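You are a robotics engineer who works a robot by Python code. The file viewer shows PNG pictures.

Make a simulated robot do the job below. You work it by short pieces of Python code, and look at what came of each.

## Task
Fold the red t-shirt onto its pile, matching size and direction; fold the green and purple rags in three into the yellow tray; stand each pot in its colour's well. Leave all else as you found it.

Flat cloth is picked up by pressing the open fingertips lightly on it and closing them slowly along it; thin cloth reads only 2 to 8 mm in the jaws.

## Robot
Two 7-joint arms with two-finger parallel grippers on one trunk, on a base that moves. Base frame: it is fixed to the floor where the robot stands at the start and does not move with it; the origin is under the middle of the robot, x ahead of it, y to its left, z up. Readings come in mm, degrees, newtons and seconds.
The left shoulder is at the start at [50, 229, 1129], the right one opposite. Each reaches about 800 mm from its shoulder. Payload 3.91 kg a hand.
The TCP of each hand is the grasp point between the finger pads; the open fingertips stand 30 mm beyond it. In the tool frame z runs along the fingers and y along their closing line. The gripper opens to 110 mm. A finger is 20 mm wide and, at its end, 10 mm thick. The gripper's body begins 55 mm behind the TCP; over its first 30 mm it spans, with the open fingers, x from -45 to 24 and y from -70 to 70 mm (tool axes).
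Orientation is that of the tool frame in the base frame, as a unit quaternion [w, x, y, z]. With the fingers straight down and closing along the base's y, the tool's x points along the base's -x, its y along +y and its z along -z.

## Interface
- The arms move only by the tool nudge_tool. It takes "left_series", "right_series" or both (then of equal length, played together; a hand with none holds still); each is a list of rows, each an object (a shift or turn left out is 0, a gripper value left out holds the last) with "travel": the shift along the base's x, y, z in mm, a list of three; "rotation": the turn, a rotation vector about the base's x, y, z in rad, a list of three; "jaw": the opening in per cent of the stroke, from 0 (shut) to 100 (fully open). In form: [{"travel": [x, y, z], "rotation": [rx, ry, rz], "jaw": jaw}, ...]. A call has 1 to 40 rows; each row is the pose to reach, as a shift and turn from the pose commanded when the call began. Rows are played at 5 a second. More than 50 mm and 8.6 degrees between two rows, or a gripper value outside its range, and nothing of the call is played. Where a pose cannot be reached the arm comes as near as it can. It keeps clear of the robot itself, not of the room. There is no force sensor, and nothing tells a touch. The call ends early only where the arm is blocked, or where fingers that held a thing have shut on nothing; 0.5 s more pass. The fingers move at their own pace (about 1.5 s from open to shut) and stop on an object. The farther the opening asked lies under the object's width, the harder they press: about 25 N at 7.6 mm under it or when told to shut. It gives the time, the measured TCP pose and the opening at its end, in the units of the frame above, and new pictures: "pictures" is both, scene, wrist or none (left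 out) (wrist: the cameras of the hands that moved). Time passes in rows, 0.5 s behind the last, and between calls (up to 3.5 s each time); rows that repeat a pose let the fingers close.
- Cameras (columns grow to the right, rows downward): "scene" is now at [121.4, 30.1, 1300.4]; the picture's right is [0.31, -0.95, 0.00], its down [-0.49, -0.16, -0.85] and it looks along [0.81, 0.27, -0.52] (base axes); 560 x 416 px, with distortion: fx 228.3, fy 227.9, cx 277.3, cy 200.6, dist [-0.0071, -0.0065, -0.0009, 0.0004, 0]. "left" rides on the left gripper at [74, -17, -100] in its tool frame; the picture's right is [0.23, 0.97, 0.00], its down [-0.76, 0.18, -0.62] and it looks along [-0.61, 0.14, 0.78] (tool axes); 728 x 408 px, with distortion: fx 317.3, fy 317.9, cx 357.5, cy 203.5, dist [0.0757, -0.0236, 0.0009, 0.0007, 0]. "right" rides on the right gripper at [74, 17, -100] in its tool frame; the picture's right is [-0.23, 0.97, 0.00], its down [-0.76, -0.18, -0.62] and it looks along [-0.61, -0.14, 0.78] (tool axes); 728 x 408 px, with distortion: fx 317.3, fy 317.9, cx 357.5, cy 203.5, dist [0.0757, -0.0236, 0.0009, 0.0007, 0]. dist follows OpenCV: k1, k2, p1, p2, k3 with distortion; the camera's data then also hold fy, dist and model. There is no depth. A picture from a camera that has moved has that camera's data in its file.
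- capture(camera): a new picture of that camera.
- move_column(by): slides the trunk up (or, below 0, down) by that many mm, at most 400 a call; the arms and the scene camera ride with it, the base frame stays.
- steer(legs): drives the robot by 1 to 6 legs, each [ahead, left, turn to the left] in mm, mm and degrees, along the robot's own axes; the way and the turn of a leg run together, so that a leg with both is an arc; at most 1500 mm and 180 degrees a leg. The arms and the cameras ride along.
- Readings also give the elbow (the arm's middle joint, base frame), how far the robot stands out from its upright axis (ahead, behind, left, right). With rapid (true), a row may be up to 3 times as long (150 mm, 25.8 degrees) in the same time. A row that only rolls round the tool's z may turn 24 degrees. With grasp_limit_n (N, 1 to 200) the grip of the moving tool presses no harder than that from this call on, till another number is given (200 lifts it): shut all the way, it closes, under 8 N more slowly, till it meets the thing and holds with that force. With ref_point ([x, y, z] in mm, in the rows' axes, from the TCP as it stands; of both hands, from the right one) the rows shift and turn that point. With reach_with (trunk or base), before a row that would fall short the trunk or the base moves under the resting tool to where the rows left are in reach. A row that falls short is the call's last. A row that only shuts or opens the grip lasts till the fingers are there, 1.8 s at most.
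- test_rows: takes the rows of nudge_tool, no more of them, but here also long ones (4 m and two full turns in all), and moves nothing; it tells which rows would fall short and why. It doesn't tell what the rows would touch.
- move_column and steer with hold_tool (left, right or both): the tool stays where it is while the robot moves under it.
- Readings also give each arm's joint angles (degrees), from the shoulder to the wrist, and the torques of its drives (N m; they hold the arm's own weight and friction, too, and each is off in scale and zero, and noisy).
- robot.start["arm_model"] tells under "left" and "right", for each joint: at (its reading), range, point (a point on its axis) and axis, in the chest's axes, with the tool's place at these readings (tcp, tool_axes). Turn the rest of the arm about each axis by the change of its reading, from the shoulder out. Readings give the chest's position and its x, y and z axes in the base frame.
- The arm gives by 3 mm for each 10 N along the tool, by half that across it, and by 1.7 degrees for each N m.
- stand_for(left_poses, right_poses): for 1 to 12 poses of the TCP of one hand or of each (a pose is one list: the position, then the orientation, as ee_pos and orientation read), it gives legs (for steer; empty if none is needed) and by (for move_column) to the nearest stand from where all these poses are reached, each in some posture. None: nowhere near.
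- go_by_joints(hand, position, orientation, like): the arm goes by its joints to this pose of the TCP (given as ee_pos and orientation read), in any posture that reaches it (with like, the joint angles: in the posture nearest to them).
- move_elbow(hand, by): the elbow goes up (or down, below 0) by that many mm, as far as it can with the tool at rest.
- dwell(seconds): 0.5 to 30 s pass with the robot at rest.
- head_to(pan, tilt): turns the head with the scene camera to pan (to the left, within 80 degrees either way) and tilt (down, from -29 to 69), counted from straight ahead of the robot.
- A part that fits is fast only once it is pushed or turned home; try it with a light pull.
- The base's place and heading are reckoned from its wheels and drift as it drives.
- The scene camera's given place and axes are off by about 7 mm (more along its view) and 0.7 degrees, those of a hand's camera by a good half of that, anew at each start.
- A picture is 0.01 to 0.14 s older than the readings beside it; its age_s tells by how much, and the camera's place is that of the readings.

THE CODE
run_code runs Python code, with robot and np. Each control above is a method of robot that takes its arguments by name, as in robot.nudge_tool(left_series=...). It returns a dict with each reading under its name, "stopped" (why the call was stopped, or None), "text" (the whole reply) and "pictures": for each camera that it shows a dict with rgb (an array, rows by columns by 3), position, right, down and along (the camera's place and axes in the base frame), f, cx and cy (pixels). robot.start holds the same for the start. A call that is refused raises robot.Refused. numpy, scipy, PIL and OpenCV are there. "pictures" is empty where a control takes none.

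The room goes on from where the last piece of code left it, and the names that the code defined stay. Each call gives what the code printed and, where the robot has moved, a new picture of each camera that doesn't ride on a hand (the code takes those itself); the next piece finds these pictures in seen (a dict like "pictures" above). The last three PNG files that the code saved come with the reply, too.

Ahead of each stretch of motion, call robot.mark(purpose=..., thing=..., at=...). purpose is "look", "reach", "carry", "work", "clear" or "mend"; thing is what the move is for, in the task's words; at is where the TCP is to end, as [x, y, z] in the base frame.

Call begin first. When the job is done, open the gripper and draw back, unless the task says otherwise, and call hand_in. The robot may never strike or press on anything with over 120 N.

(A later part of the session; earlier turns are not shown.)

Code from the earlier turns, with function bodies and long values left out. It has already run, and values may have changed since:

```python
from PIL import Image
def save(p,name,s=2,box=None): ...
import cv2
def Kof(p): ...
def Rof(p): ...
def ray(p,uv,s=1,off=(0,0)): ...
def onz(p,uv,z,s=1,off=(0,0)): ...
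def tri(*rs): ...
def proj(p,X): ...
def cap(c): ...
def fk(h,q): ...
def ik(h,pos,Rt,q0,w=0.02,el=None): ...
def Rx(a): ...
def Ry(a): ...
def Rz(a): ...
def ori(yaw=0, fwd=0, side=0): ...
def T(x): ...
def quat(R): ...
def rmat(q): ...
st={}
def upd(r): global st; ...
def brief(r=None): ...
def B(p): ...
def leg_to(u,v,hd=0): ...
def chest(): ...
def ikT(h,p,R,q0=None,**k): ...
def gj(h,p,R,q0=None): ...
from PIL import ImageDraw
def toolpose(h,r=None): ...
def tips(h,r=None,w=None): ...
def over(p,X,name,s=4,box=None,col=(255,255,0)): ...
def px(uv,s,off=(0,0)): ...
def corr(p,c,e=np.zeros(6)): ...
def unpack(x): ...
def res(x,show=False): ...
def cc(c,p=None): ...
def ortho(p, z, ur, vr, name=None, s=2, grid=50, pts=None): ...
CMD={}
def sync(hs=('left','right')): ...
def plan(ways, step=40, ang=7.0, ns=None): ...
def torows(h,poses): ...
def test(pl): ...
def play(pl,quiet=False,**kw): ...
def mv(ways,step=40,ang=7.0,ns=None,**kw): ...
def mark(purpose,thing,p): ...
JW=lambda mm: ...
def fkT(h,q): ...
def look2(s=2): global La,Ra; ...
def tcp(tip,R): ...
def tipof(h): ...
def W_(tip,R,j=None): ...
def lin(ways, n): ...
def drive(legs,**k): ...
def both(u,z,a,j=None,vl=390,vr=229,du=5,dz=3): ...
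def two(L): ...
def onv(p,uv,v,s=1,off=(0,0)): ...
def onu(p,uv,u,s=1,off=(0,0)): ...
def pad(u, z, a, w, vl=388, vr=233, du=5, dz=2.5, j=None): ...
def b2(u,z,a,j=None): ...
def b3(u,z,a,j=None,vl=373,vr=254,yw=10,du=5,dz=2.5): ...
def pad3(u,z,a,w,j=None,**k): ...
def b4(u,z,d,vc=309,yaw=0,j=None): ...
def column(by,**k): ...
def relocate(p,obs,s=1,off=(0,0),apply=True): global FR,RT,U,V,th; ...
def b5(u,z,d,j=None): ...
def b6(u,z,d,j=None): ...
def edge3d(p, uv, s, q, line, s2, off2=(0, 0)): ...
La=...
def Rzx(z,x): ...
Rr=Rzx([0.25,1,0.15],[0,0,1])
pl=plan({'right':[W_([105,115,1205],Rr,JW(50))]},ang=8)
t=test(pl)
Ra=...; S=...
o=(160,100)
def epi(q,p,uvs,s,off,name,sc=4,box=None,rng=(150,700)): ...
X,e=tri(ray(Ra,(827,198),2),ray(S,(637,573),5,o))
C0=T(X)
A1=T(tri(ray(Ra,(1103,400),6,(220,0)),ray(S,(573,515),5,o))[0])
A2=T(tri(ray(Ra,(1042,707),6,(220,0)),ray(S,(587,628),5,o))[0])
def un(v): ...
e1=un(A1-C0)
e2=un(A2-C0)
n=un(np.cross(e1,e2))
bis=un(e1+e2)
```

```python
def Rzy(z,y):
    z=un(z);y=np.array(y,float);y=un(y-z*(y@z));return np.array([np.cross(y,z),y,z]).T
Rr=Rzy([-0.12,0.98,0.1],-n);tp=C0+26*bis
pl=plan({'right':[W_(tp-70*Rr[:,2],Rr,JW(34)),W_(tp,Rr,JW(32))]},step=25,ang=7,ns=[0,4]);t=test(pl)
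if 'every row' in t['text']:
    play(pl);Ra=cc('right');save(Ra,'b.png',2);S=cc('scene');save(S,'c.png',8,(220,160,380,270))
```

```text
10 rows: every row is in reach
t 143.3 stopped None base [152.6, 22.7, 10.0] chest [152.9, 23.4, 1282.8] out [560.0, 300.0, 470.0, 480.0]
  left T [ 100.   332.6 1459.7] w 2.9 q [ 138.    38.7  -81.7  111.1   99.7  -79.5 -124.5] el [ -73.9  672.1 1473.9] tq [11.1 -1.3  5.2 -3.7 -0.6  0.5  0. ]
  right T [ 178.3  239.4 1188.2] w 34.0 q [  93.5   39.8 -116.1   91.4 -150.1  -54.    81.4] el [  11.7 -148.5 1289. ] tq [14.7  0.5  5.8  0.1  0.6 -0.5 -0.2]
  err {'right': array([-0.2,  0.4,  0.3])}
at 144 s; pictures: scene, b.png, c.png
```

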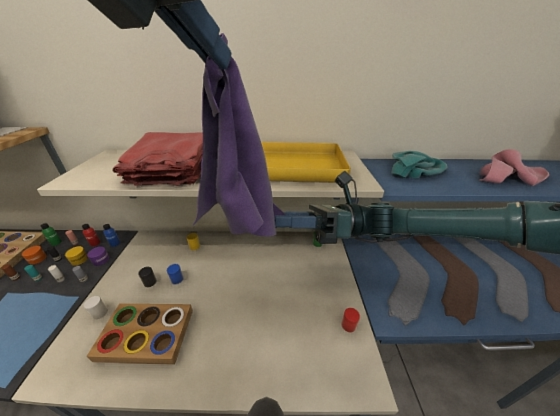

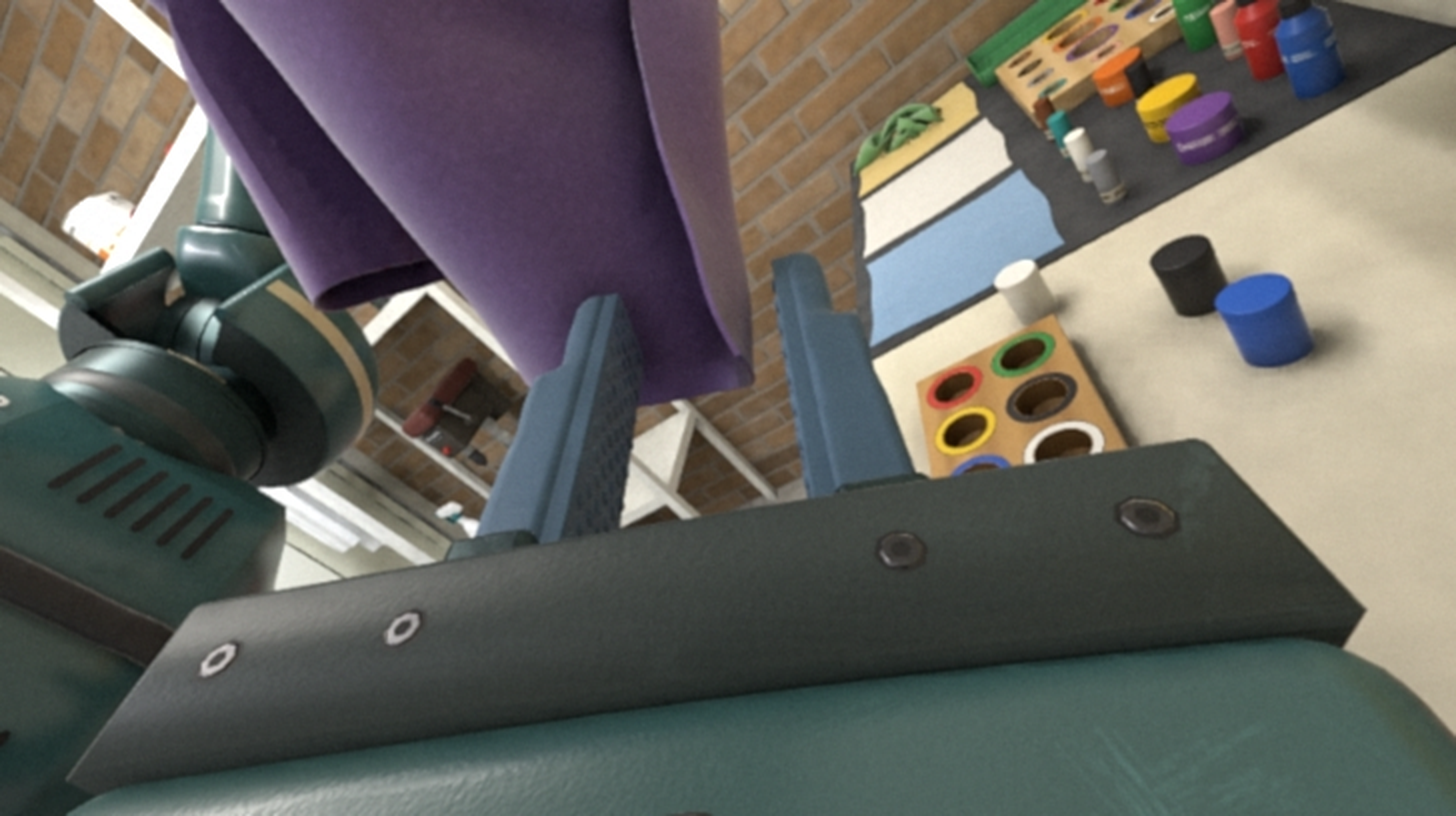

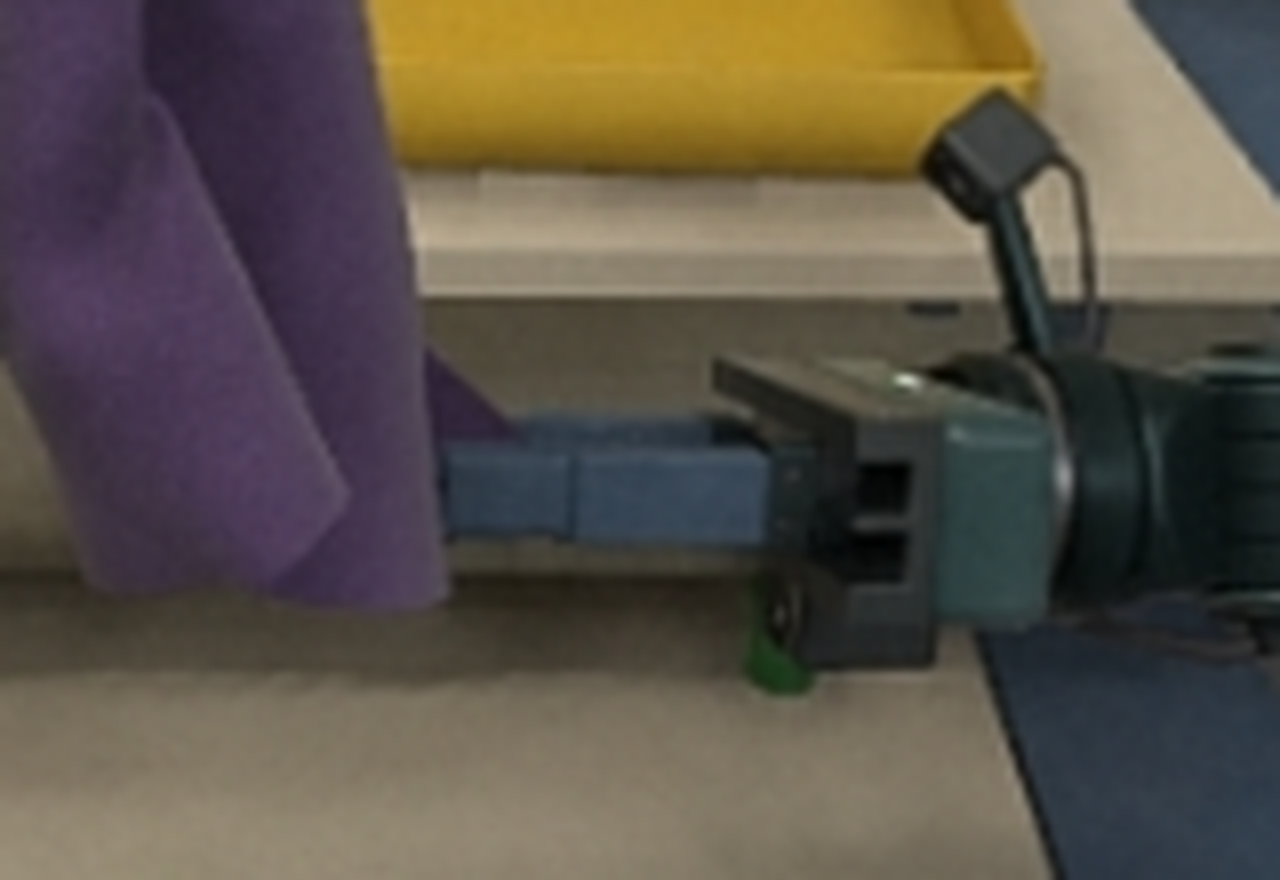

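```python
mark("work","take the purple rag by a corner",[120,215,1360])
mv({'right':[(None,None,0)]},quiet=True);print(st['right_width']);Ra=cc('right');save(Ra,'a.png',2)
Rh=Rzy([0.15,0.6,-0.8],[1,0,0.1])
Rl=CMD['left'][1]
pl=plan({'right':[W_([150,245,1270],Rzy([0,0.95,-0.3],[1,0,-0.15])),W_([125,230,1340],Rh)],'left':[W_([120,360,1390],Rl),W_([118,400,1340],Rl)]},step=35);t=test(pl)
```

```text
2.0
11 rows: right hand would fall short: row 9, 10, 11 (row 9: joint 3, 5 at its end (1 is at the shoulder); short by 13.0 mm and 6.0 degrees; another posture of the arm reaches the last pose; with reach_with the robot looks for a place from which the rows are in reach)
at 145 s; pictures: scene, a.png
```

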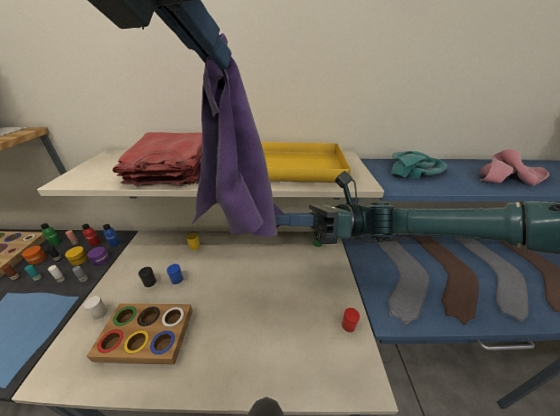

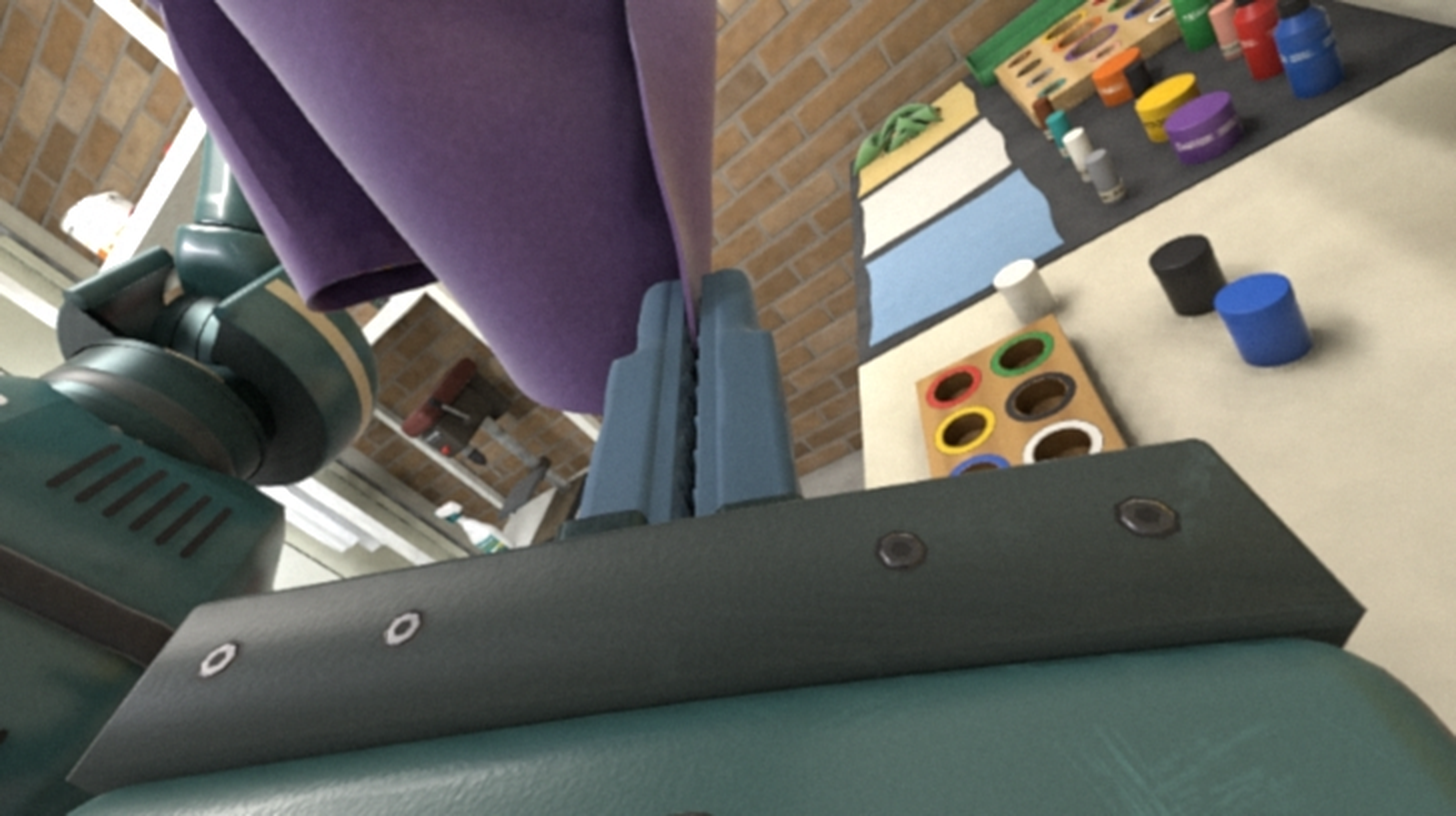

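```python
def ikS(h,p,R,q0,base=(-200,245),cz=1279):
    c=np.array([base[0],base[1],cz]);q,e=ik(h,np.array(p)-c,R,np.array(q0,float));P=fk(h,q)[2];return q,round(e,1),P[3]+c
def Rhold(s,fw,inw=40):
    # s=+1 right hand, -1 left hand; camera on the inner side
    R=Rzx([0,s*np.sin(np.radians(inw)),-np.cos(np.radians(inw))],[0,s,0]);return Ry(-fw)@R
for q0 in([100,45,-100,90,-120,80,-40],[100,45,-100,90,60,-80,140]):
    print(ikT('right',tcp([125,230,1340],Rhold(1,15)),Rhold(1,15),q0))
    for tp_,fw in [([455,135,1420],30),([380,135,1330],30),([535,135,1210],30),([385,135,1195],50),([455,135,1260],15)]:
        print('   ',ikS('right',tcp(tp_,Rhold(1,fw)),Rhold(1,fw),q0))
```

```text
(array([107.4,  42.9, -68.4, 107.9, -66. ,  74.2, -21.8]), np.float64(0.0055220169504143456), array([ -10. , -160.5, 1361.4]), array([  81.3,   88.6, 1502.7]))
    (array([110.9,  17. , -61.4,  34.1, -77.6,  86.7, -75.4]), np.float64(0.0), array([ 128.3,  -57.9, 1395.7]))
    (array([ 99.1,  40.4, -66.7,  81.7, -74.6,  72.8, -56.1]), np.float64(0.0), array([  93.6, -171. , 1326.1]))
    (array([ 91.9,  11.9, -60.9,  22.7, -79.2,  71.7, -94.9]), np.float64(0.1), array([ 156.5,  -30.9, 1298.9]))
    (array([ 86.8,  53.7, -81.5, 104. , -94.1,  35.8, -57.4]), np.float64(0.0), array([  49.2, -222.3, 1271. ]))
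    (array([ 95. ,  22.1, -64.2,  44.4, -74.7,  84.7, -70.3]), np.float64(0.0), array([ 142.2,  -83.8, 1313.5]))
(array([107.4,  42.9, -68.4, 107.8, 114. , -74.3, 158.2]), np.float64(0.005519287633601156), array([ -10. , -160.5, 1361.4]), array([  81.4,   88.6, 1502.8]))
    (array([110.9,  17. , -61.4,  34.1, 102.4, -86.7, 104.5]), np.float64(0.0), array([ 128.3,  -57.8, 1395.7]))
    (array([ 99.1,  40.4, -66.7,  81.6, 105.4, -72.8, 123.9]), np.float64(0.0), array([  93.7, -170.9, 1326.1]))
    (array([ 91.9,  11.9, -60.9,  22.6, 100.8, -71.7,  85.1]), np.float64(0.1), array([ 156.5,  -30.8, 1298.9]))
    (array([ 86.8,  53.7, -81.5, 104. ,  85.9, -35.8, 122.5]), np.float64(0.0), array([  49.2, -222.3, 1271. ]))
    (array([ 95. ,  22.1, -64.2,  44.4, 105.3, -84.7, 109.6]), np.float64(0.0), array([ 142.2,  -83.8, 1313.5]))
at 145 s; pictures: none, as the robot has not moved
```

```python
qa=np.array(st['right_joint angles'])
for tgt in([125,230,1340],[70,230,1340]):
    q=ikT('right',tcp(tgt,Rhold(1,15)),Rhold(1,15),[100,45,-100,90,-120,80,-40])[0];print(q)
    print(np.array([(lambda f:f[0]+30*f[1][:,2])(fkT('right',qa+(q-qa)*a)) for a in np.linspace(0,1,9)]).T)
# alternative: by rows, through the straight wrist
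Rmid=Rzx([0.65,0.76,0.0],[0,0,1])
for mid in ([Rzx([0.45,0.85,0.1],[0,0,1]),Rzx([0.75,0.62,0.0],[0,0,1]),Rzx([0.6,0.62,-0.45],[0,0.3,1])],):
    pl=plan({'right':[W_([160,240,1230],mid[0]),W_([150,220,1270],mid[1]),W_([140,220,1310],mid[2]),W_([125,230,1340],Rhold(1,15))]},step=35);t=test(pl)
```

```text
[107.4  42.9 -68.4 107.9 -66.   74.2 -21.8]
[[ 174.6  232.4  276.1  301.3  305.3  287.3  248.4  192.2  125. ]
 [ 269.1  282.4  282.5  276.5  270.1  265.3  260.4  250.5  230. ]
 [1190.7 1239.6 1279.6 1307.6 1324.  1331.9 1335.2 1337.2 1340. ]]
[111.1  46.7 -68.1 118.1 -63.5  72.1 -13.9]
[[ 174.6  224.9  260.   276.2  271.3  245.   199.3  138.6   70. ]
 [ 269.1  283.4  285.7  283.   279.7  276.6  270.8  257.   230. ]
 [1190.7 1245.2 1289.9 1321.6 1340.5 1349.  1350.2 1346.5 1340. ]]
22 rows: every row is in reach
at 145 s; pictures: scene
```

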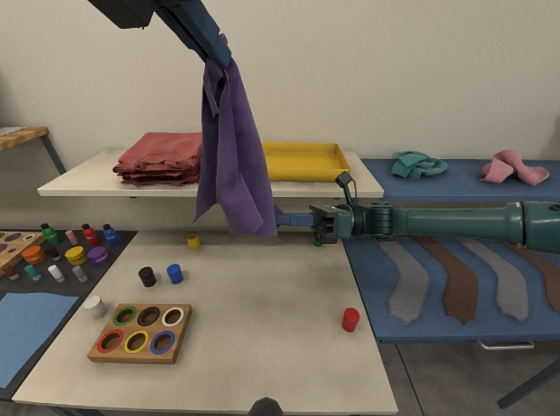

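```python
pl=plan({'right':[W_([160,240,1230],mid[0]),W_([150,220,1270],mid[1]),W_([140,220,1310],mid[2]),W_([125,230,1340],Rhold(1,15))],
 'left':[W_([125,345,1390],Rl),W_([130,370,1350],Rl,JW(35)),W_([130,440,1330],Rl,JW(40)),W_([130,480,1280],Rl,JW(40))]},step=35);t=test(pl)
if 'every row' in t['text']:
    play(pl);look2();S=cc('scene');save(S,'c.png',4,(130,60,430,360))
```

```text
22 rows: every row is in reach
t 149.5 stopped None base [152.6, 22.7, 10.0] chest [152.9, 23.4, 1279.4] out [460.0, 300.0, 590.0, 440.0]
  left T [ 109.   489.9 1299.1] w 39.2 q [ 120.6   78.3  -87.6  135.7   88.9  -66.7 -142.1] el [-172.1  793.2 1322. ] tq [ 8.1 -3.3  5.9 -2.3 -0.4  0.7  0. ]
  right T [ 119.3  211.3 1362.3] w 2.0 q [ 85.9  29.  -38.2 107.1 -82.4  96.5 -15.7] el [  39.9 -102.5 1275.1] tq [13.2  0.8  4.3 -0.3 -0.2 -0.8 -0.1]
  err {'right': array([0.2, 0.6, 0.1]), 'left': array([-0.2,  0.1, -0.2])}
at 152 s; pictures: scene, a.png, b.png, c.png
```

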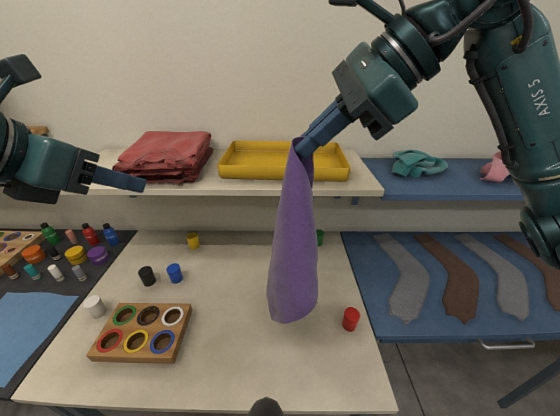

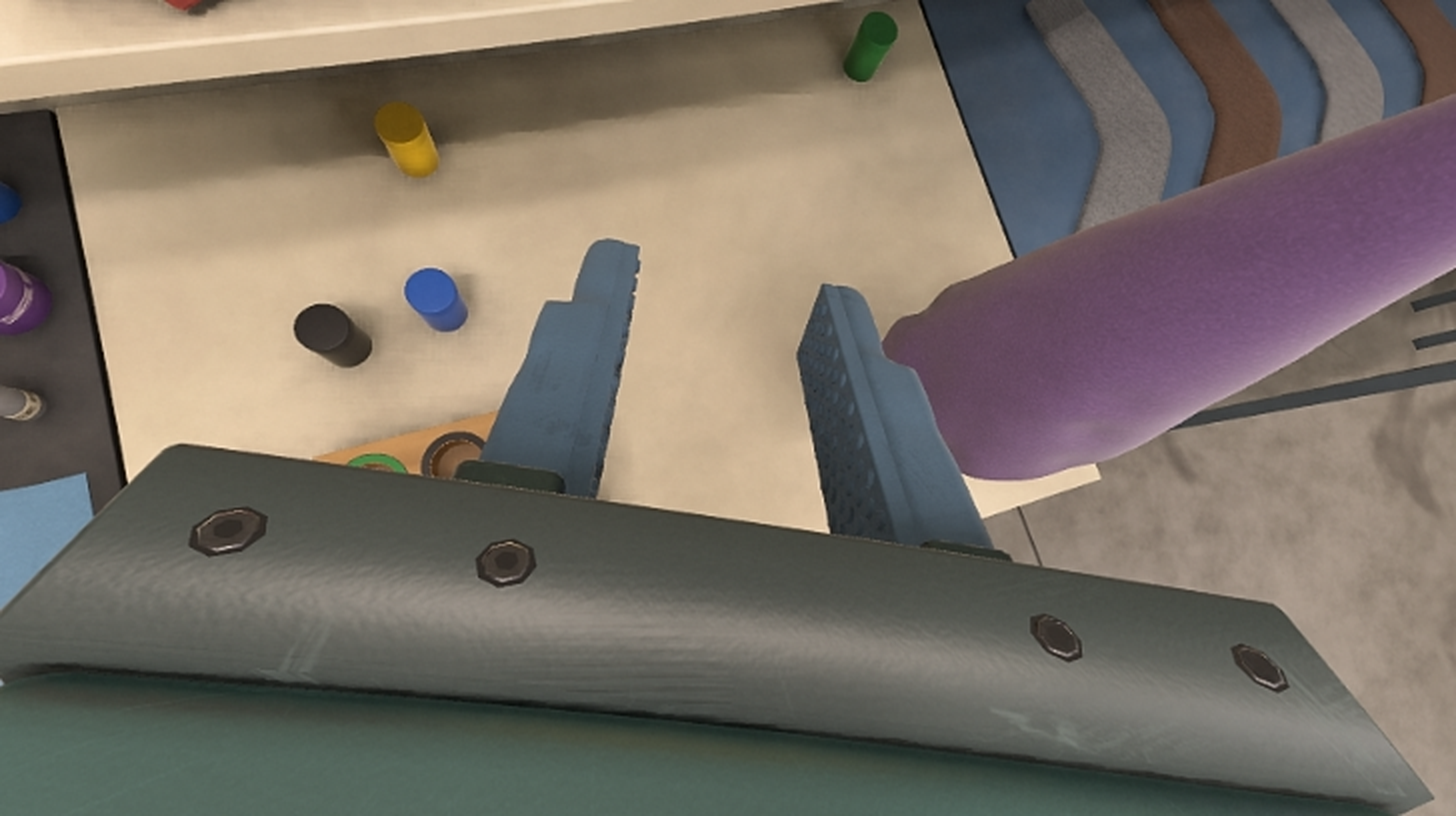

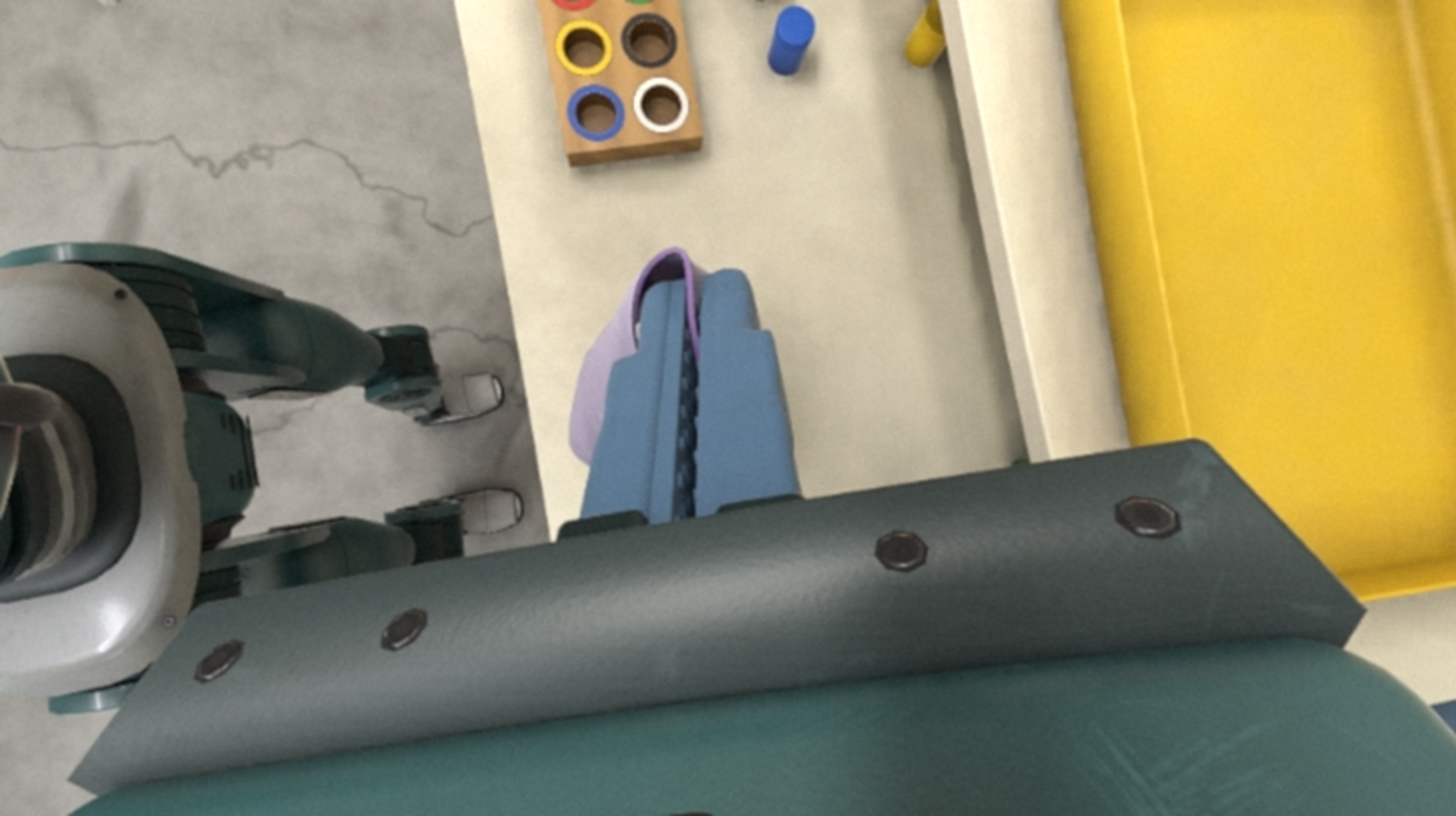

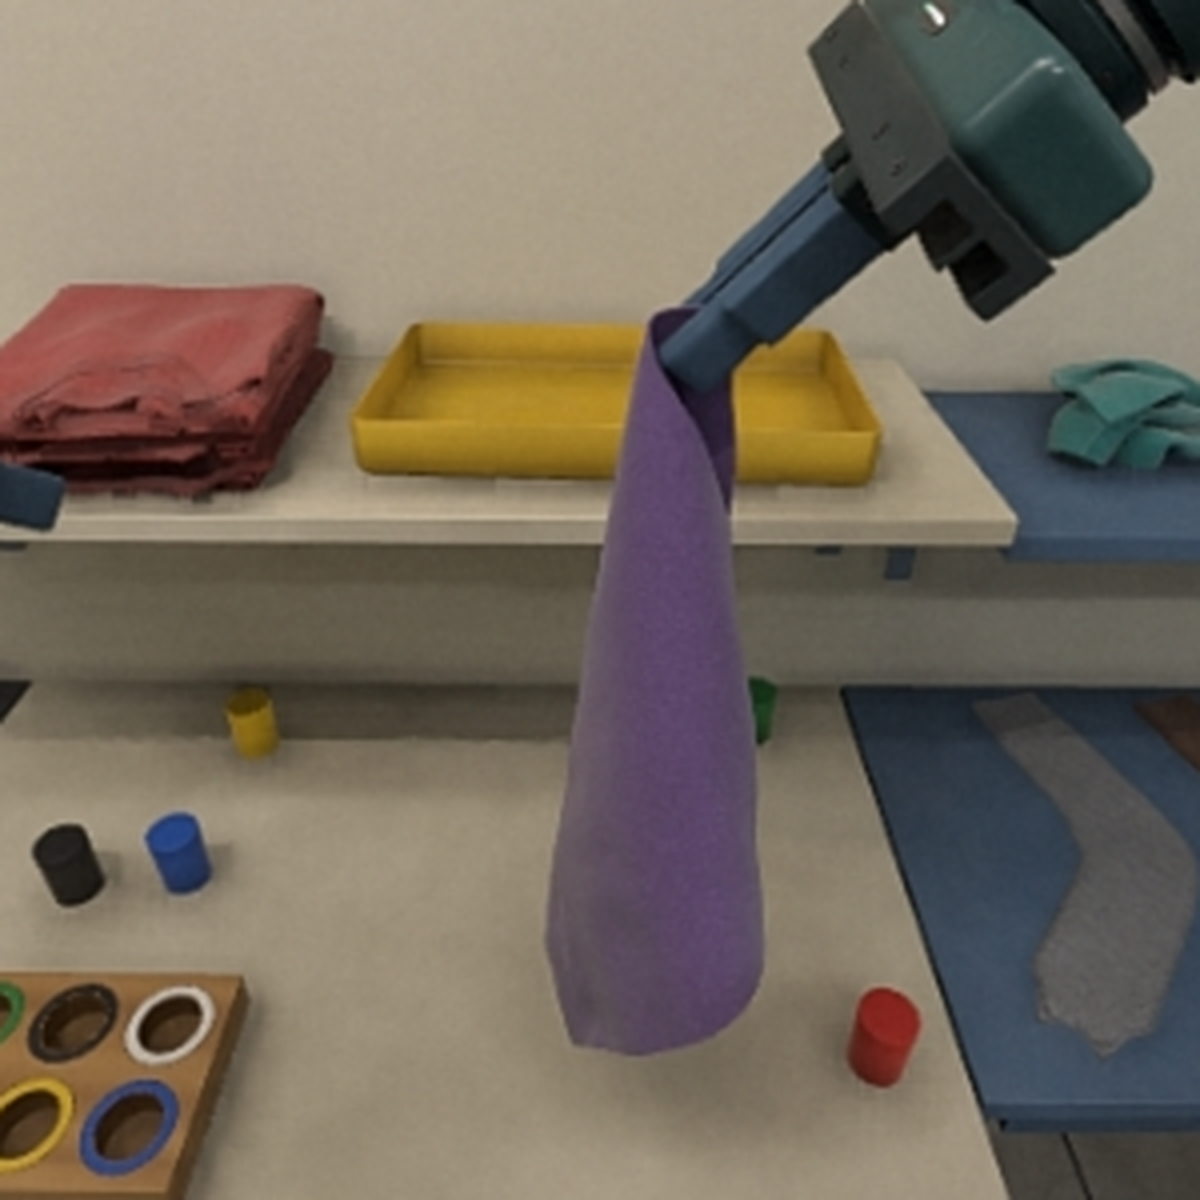

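```python
mark("reach","purple rag's second corner",[110,330,1130])
Rl=Rzx([0.45,-0.88,0.0],[0,0,1])
pl=plan({'right':[W_([150,230,1350],ori(180,18))],'left':[W_([90,390,1100],Rl,JW(44))]},step=35,ang=7);t=test(pl)
if 'every row' in t['text']:
    play(pl);look2();S=cc('scene');save(S,'c.png',4,(130,60,430,360))
```

```text
14 rows: every row is in reach
t 155.1 stopped None base [152.5, 22.7, 10.0] chest [152.9, 23.7, 1279.7] out [490.0, 300.0, 600.0, 370.0]
  left T [  75.5  417.1 1099.6] w 42.3 q [  76.3   78.1 -116.3  127.1   48.1   29.5 -168.4] el [-165.8  793.2 1252.1] tq [9.2 2.2 5.4 2.2 0.1 0.8 0.1]
  right T [ 140.9  230.7 1378.8] w 2.0 q [127.2  18.3 -84.9  87.5 -72.  101.8  72.1] el [   0.3  -42.2 1462.9] tq [12.3  1.9  4.8 -2.6 -0.5 -0.1 -0.1]
  err {'right': array([0.2, 0.7, 0.3]), 'left': array([-0.8,  0.4, -0.4])}
at 157 s; pictures: scene, a.png, b.png, c.png
```

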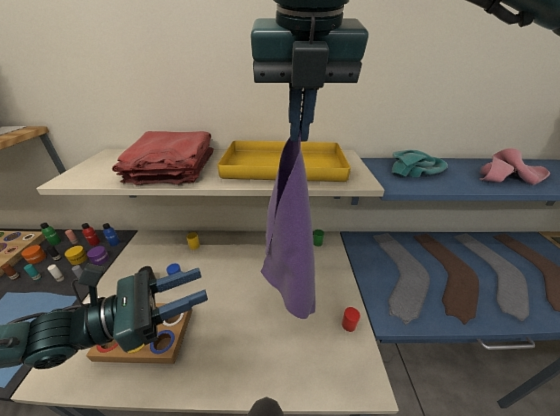

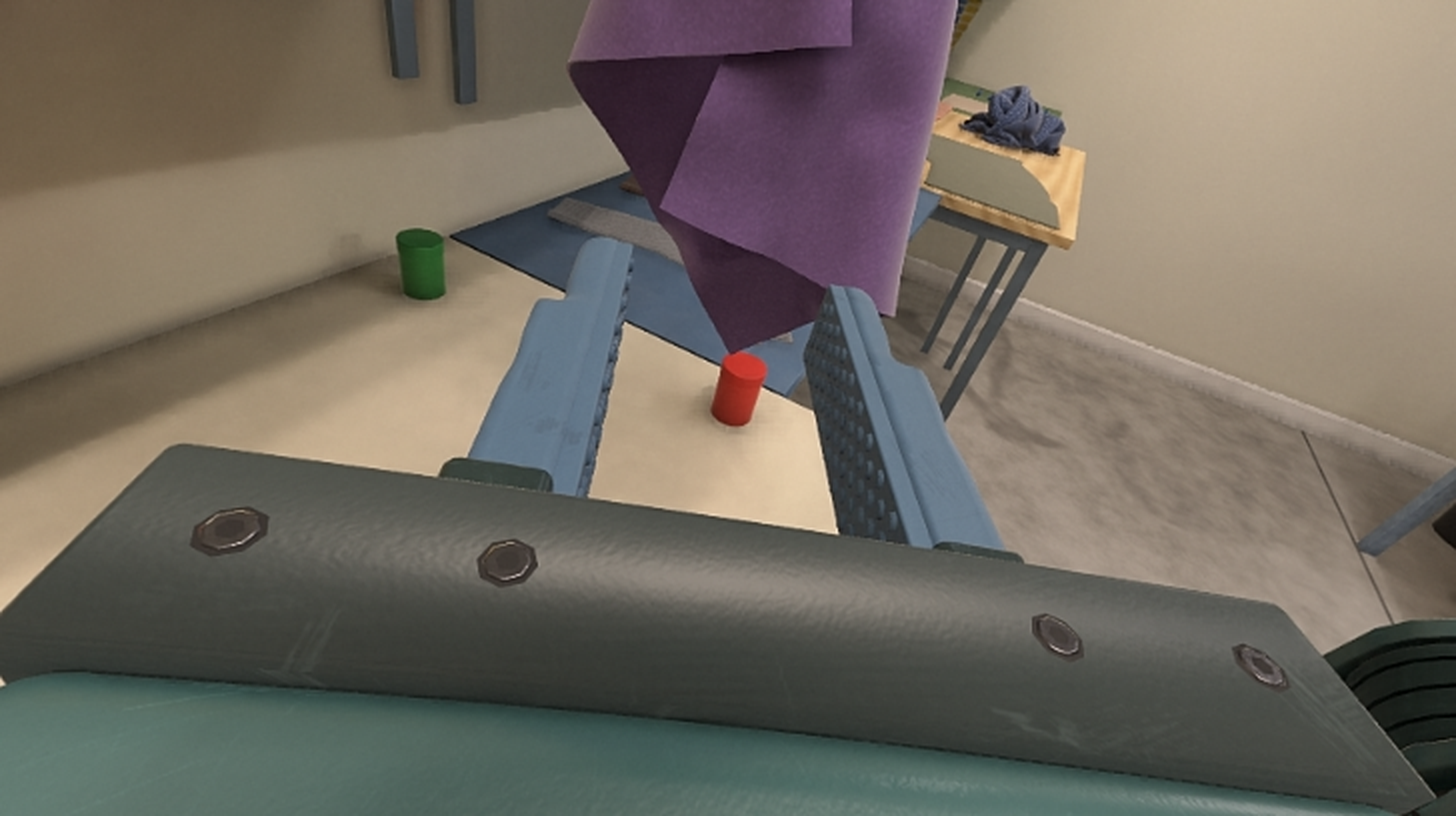

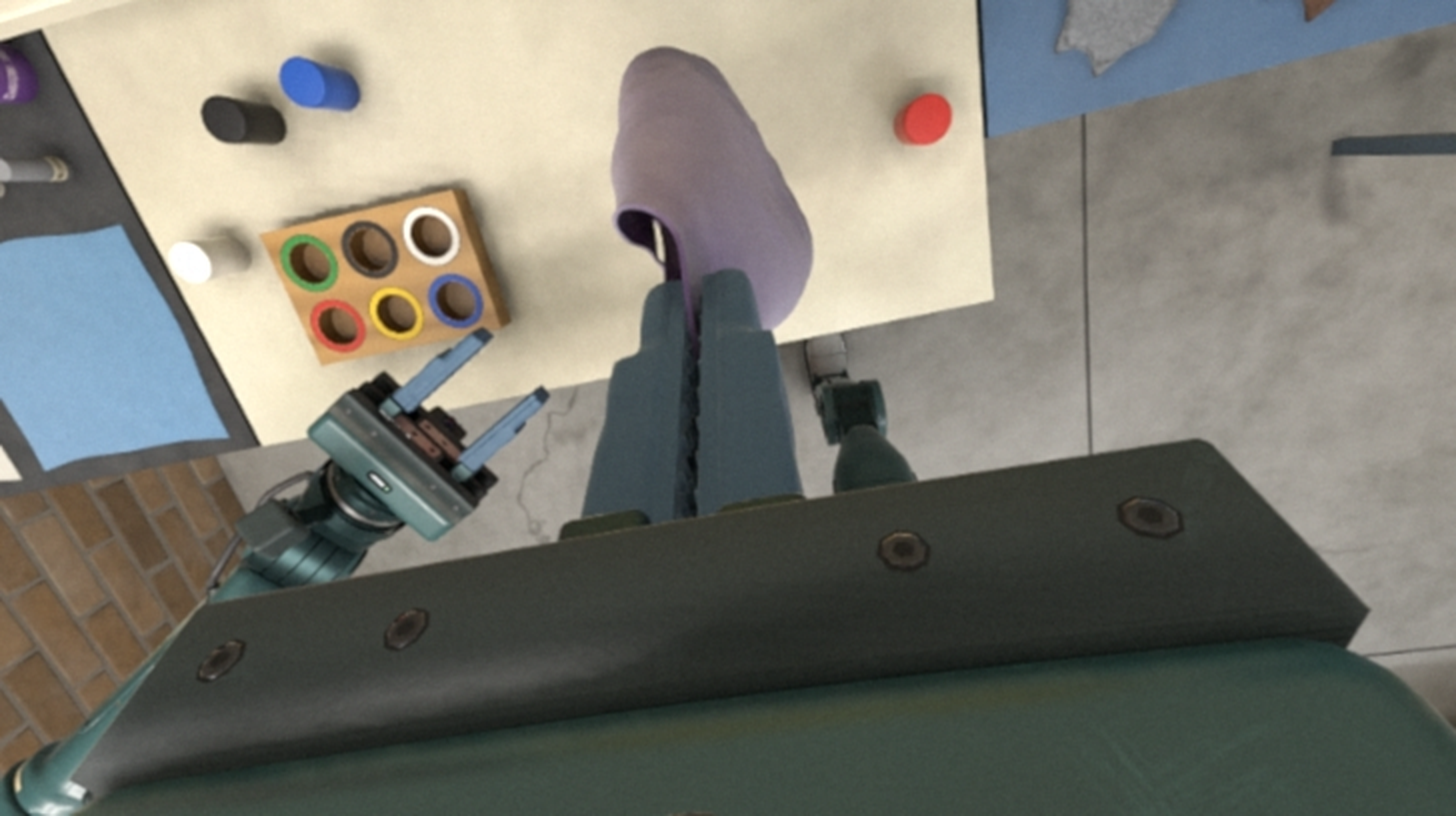

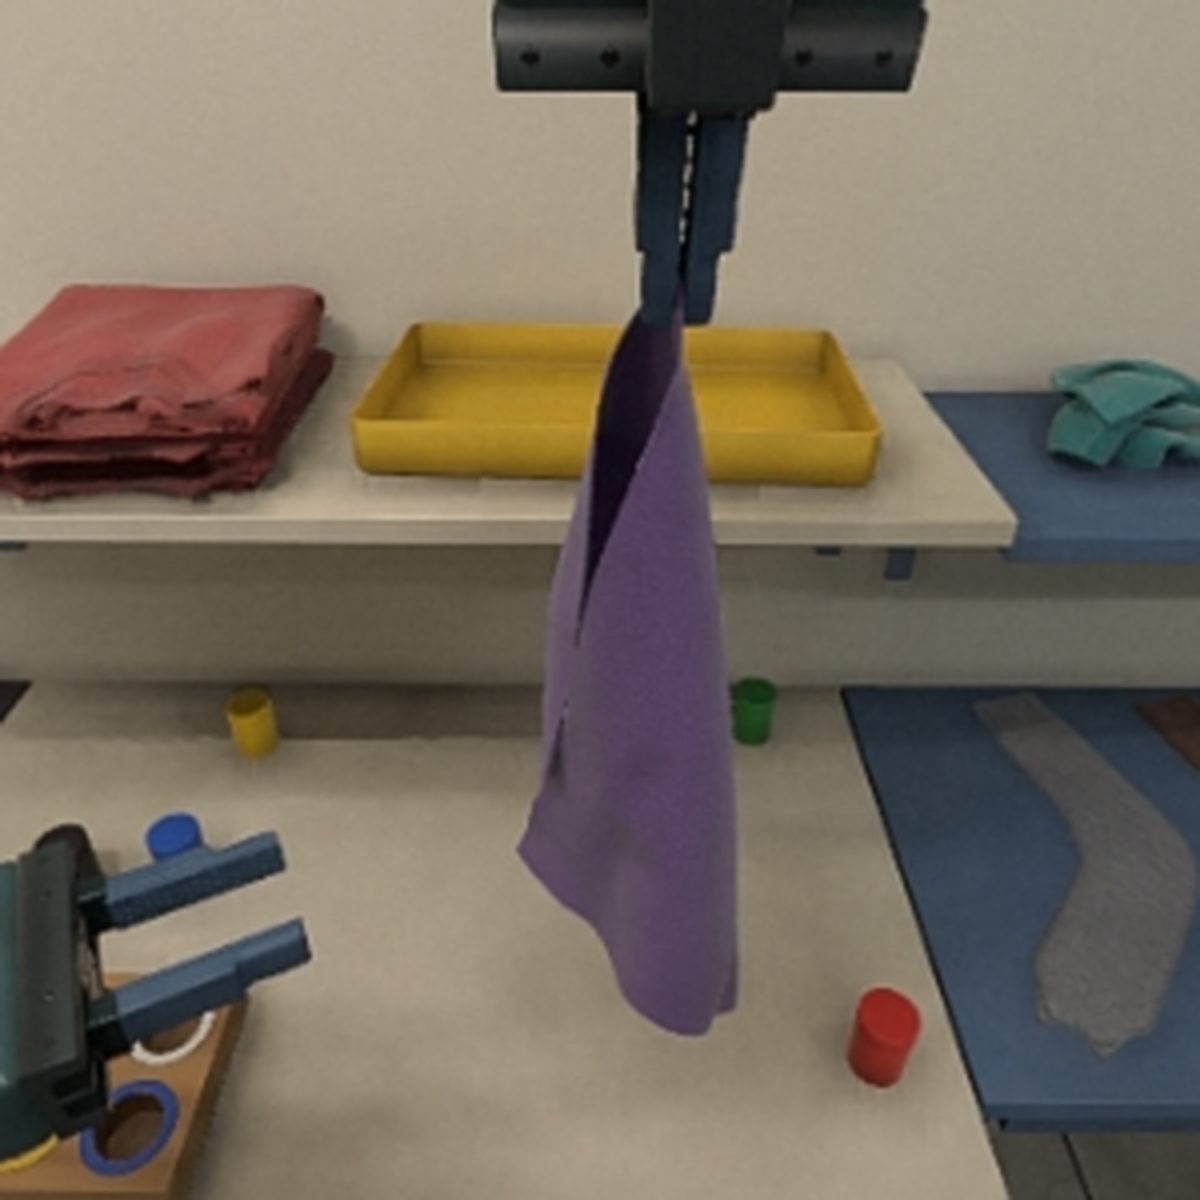

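```python
o=(130,60)
epi(S,La,[(851,46),(661,207),(733,354),(569,65),(895,316)],2,(0,0),'a.png',8,(230,190,350,340),rng=(100,450))
A=tipof('right')-26*CMD['right'][1][:,2]
for nm,a,b in [('B',(851,46),(566,705)),('D',(661,207),(518,850)),('C',(733,354),(735,1005))]:
    X,e=tri(ray(La,a,2),ray(S,b,4,o));print(nm,T(X),e,np.linalg.norm(T(X)-A))
```

```text
B [ 124.5  271.3 1155.9] [21.4, 21.4] 223.42104204962118
D [ 148.7  300.  1072. ] [6.5, 6.5] 310.7412760954074
C [141.6 176.8 945.9] [6.2, 6.2] 432.1658894765398
at 157 s; pictures: a.png
```

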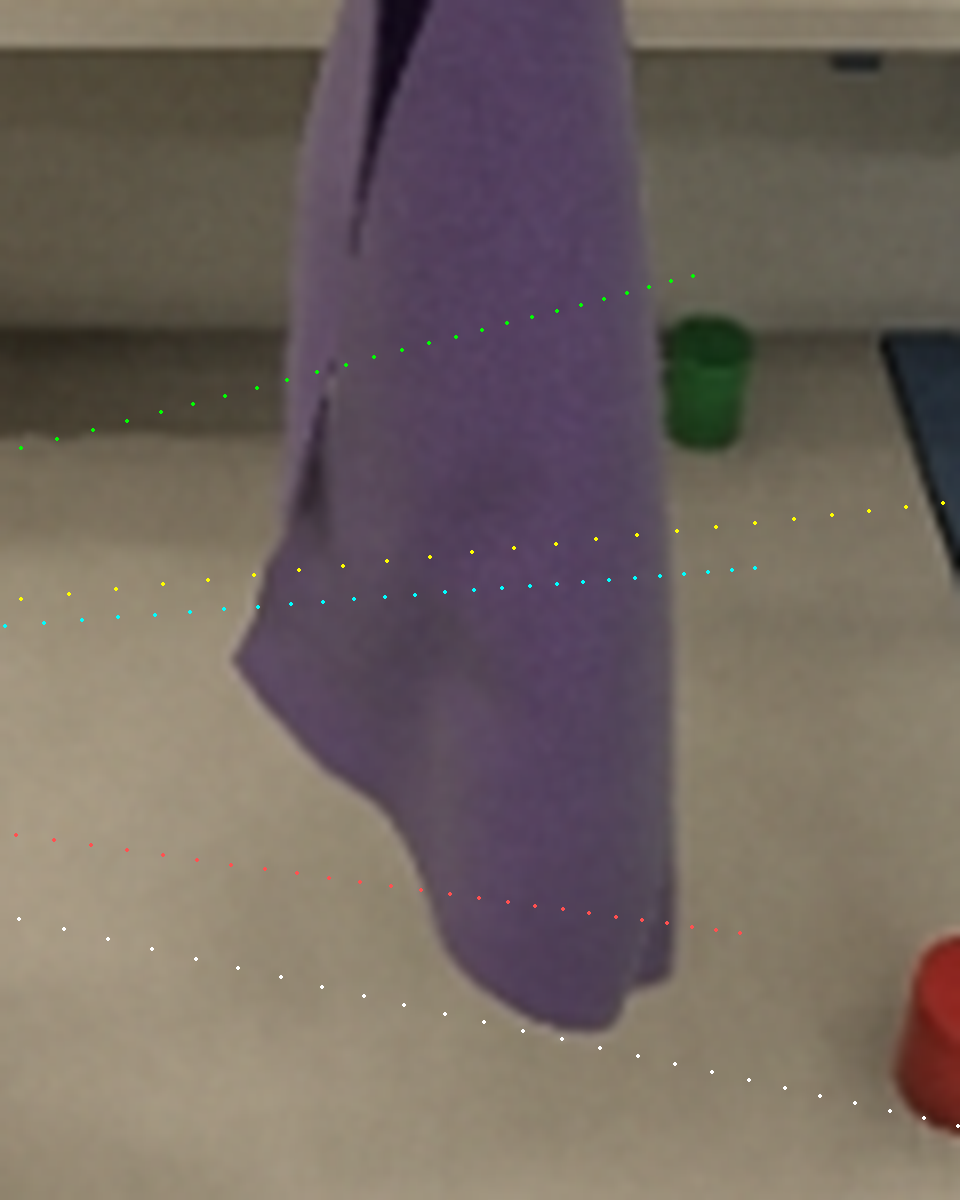

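```python
look2();S=cc('scene');save(S,'c.png',8,(230,190,350,340))
print(La['age_s'],S['age_s'])
```

```text
0.11 0.113
at 158 s; pictures: a.png, b.png, c.png
```

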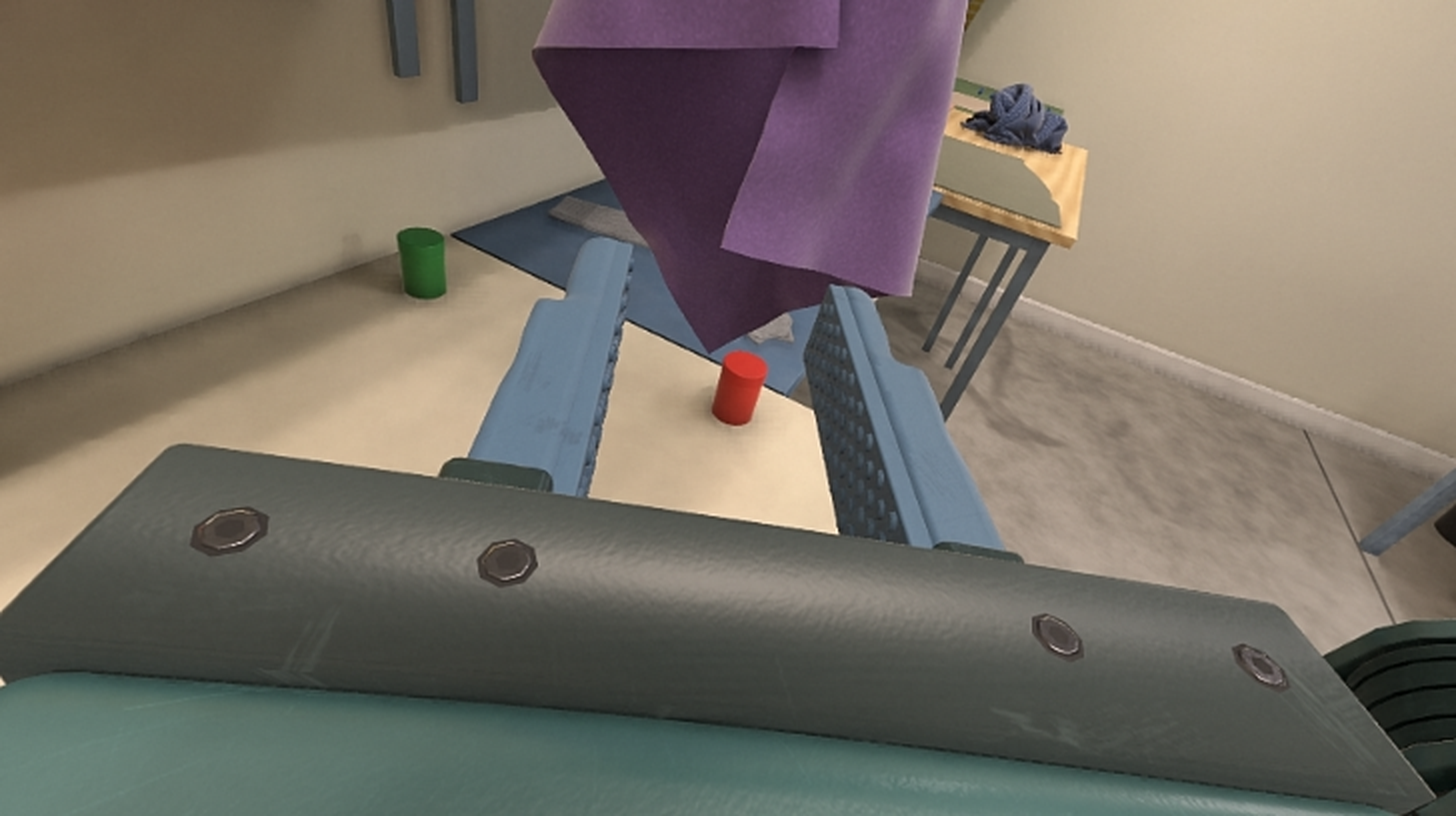

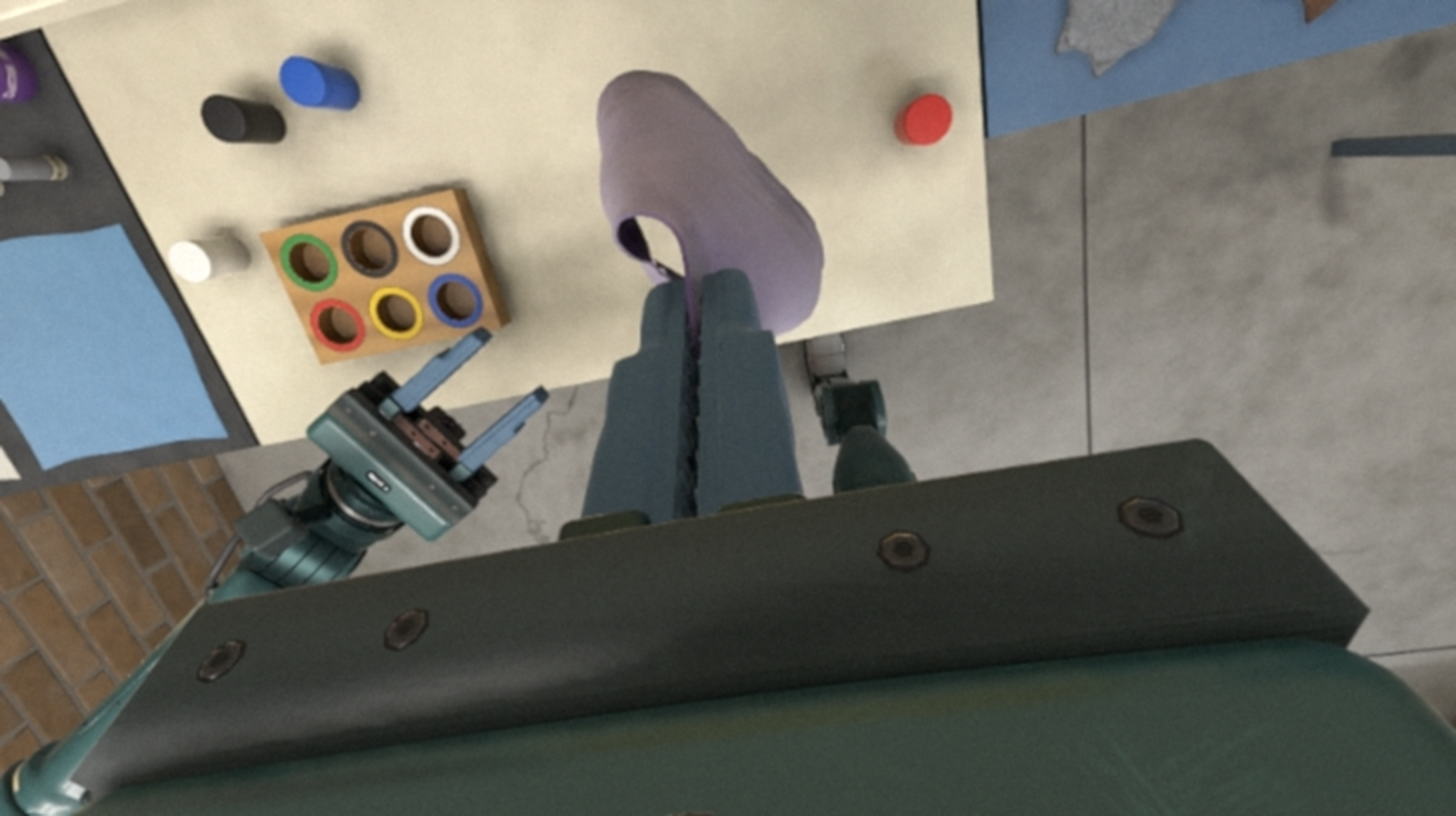

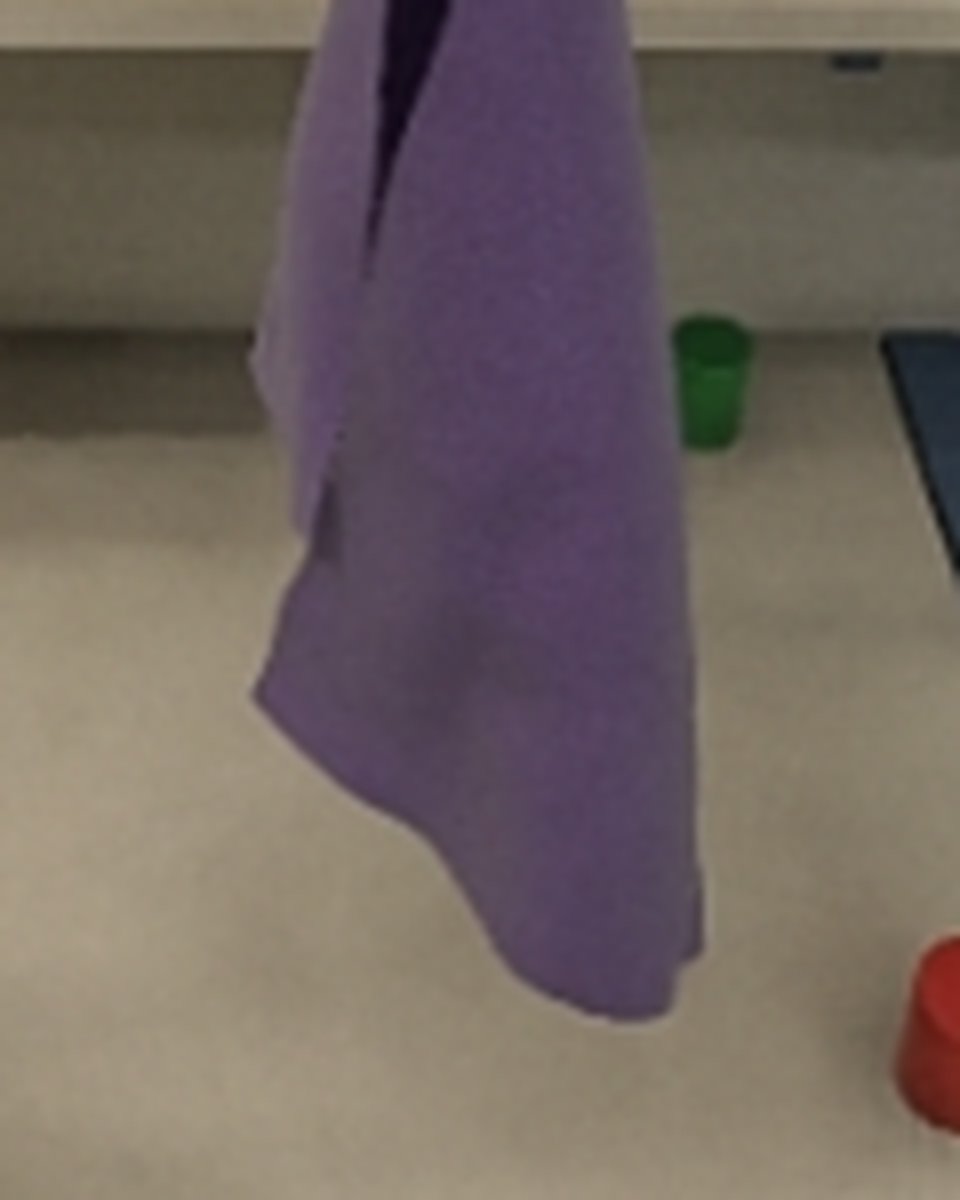

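```python
def settle(c='scene',n=12,thr=40):
    a=cap(c)['rgb'].astype(float)
    for i in range(n):
        b=cap(c)['rgb'].astype(float);d=(cv2.GaussianBlur(np.abs(cv2.GaussianBlur(a-b,(3,3),0)).max(2),(3,3),0)>14).sum();a=b
        print(d,end=' ')
        if d<thr:break
    print()
settle('left')
look2();S=cc('scene');save(S,'c.png',8,(230,190,350,340))
```

```text
257422 83159 1810 125215 191381 224529 0
at 158 s; pictures: a.png, b.png, c.png
```

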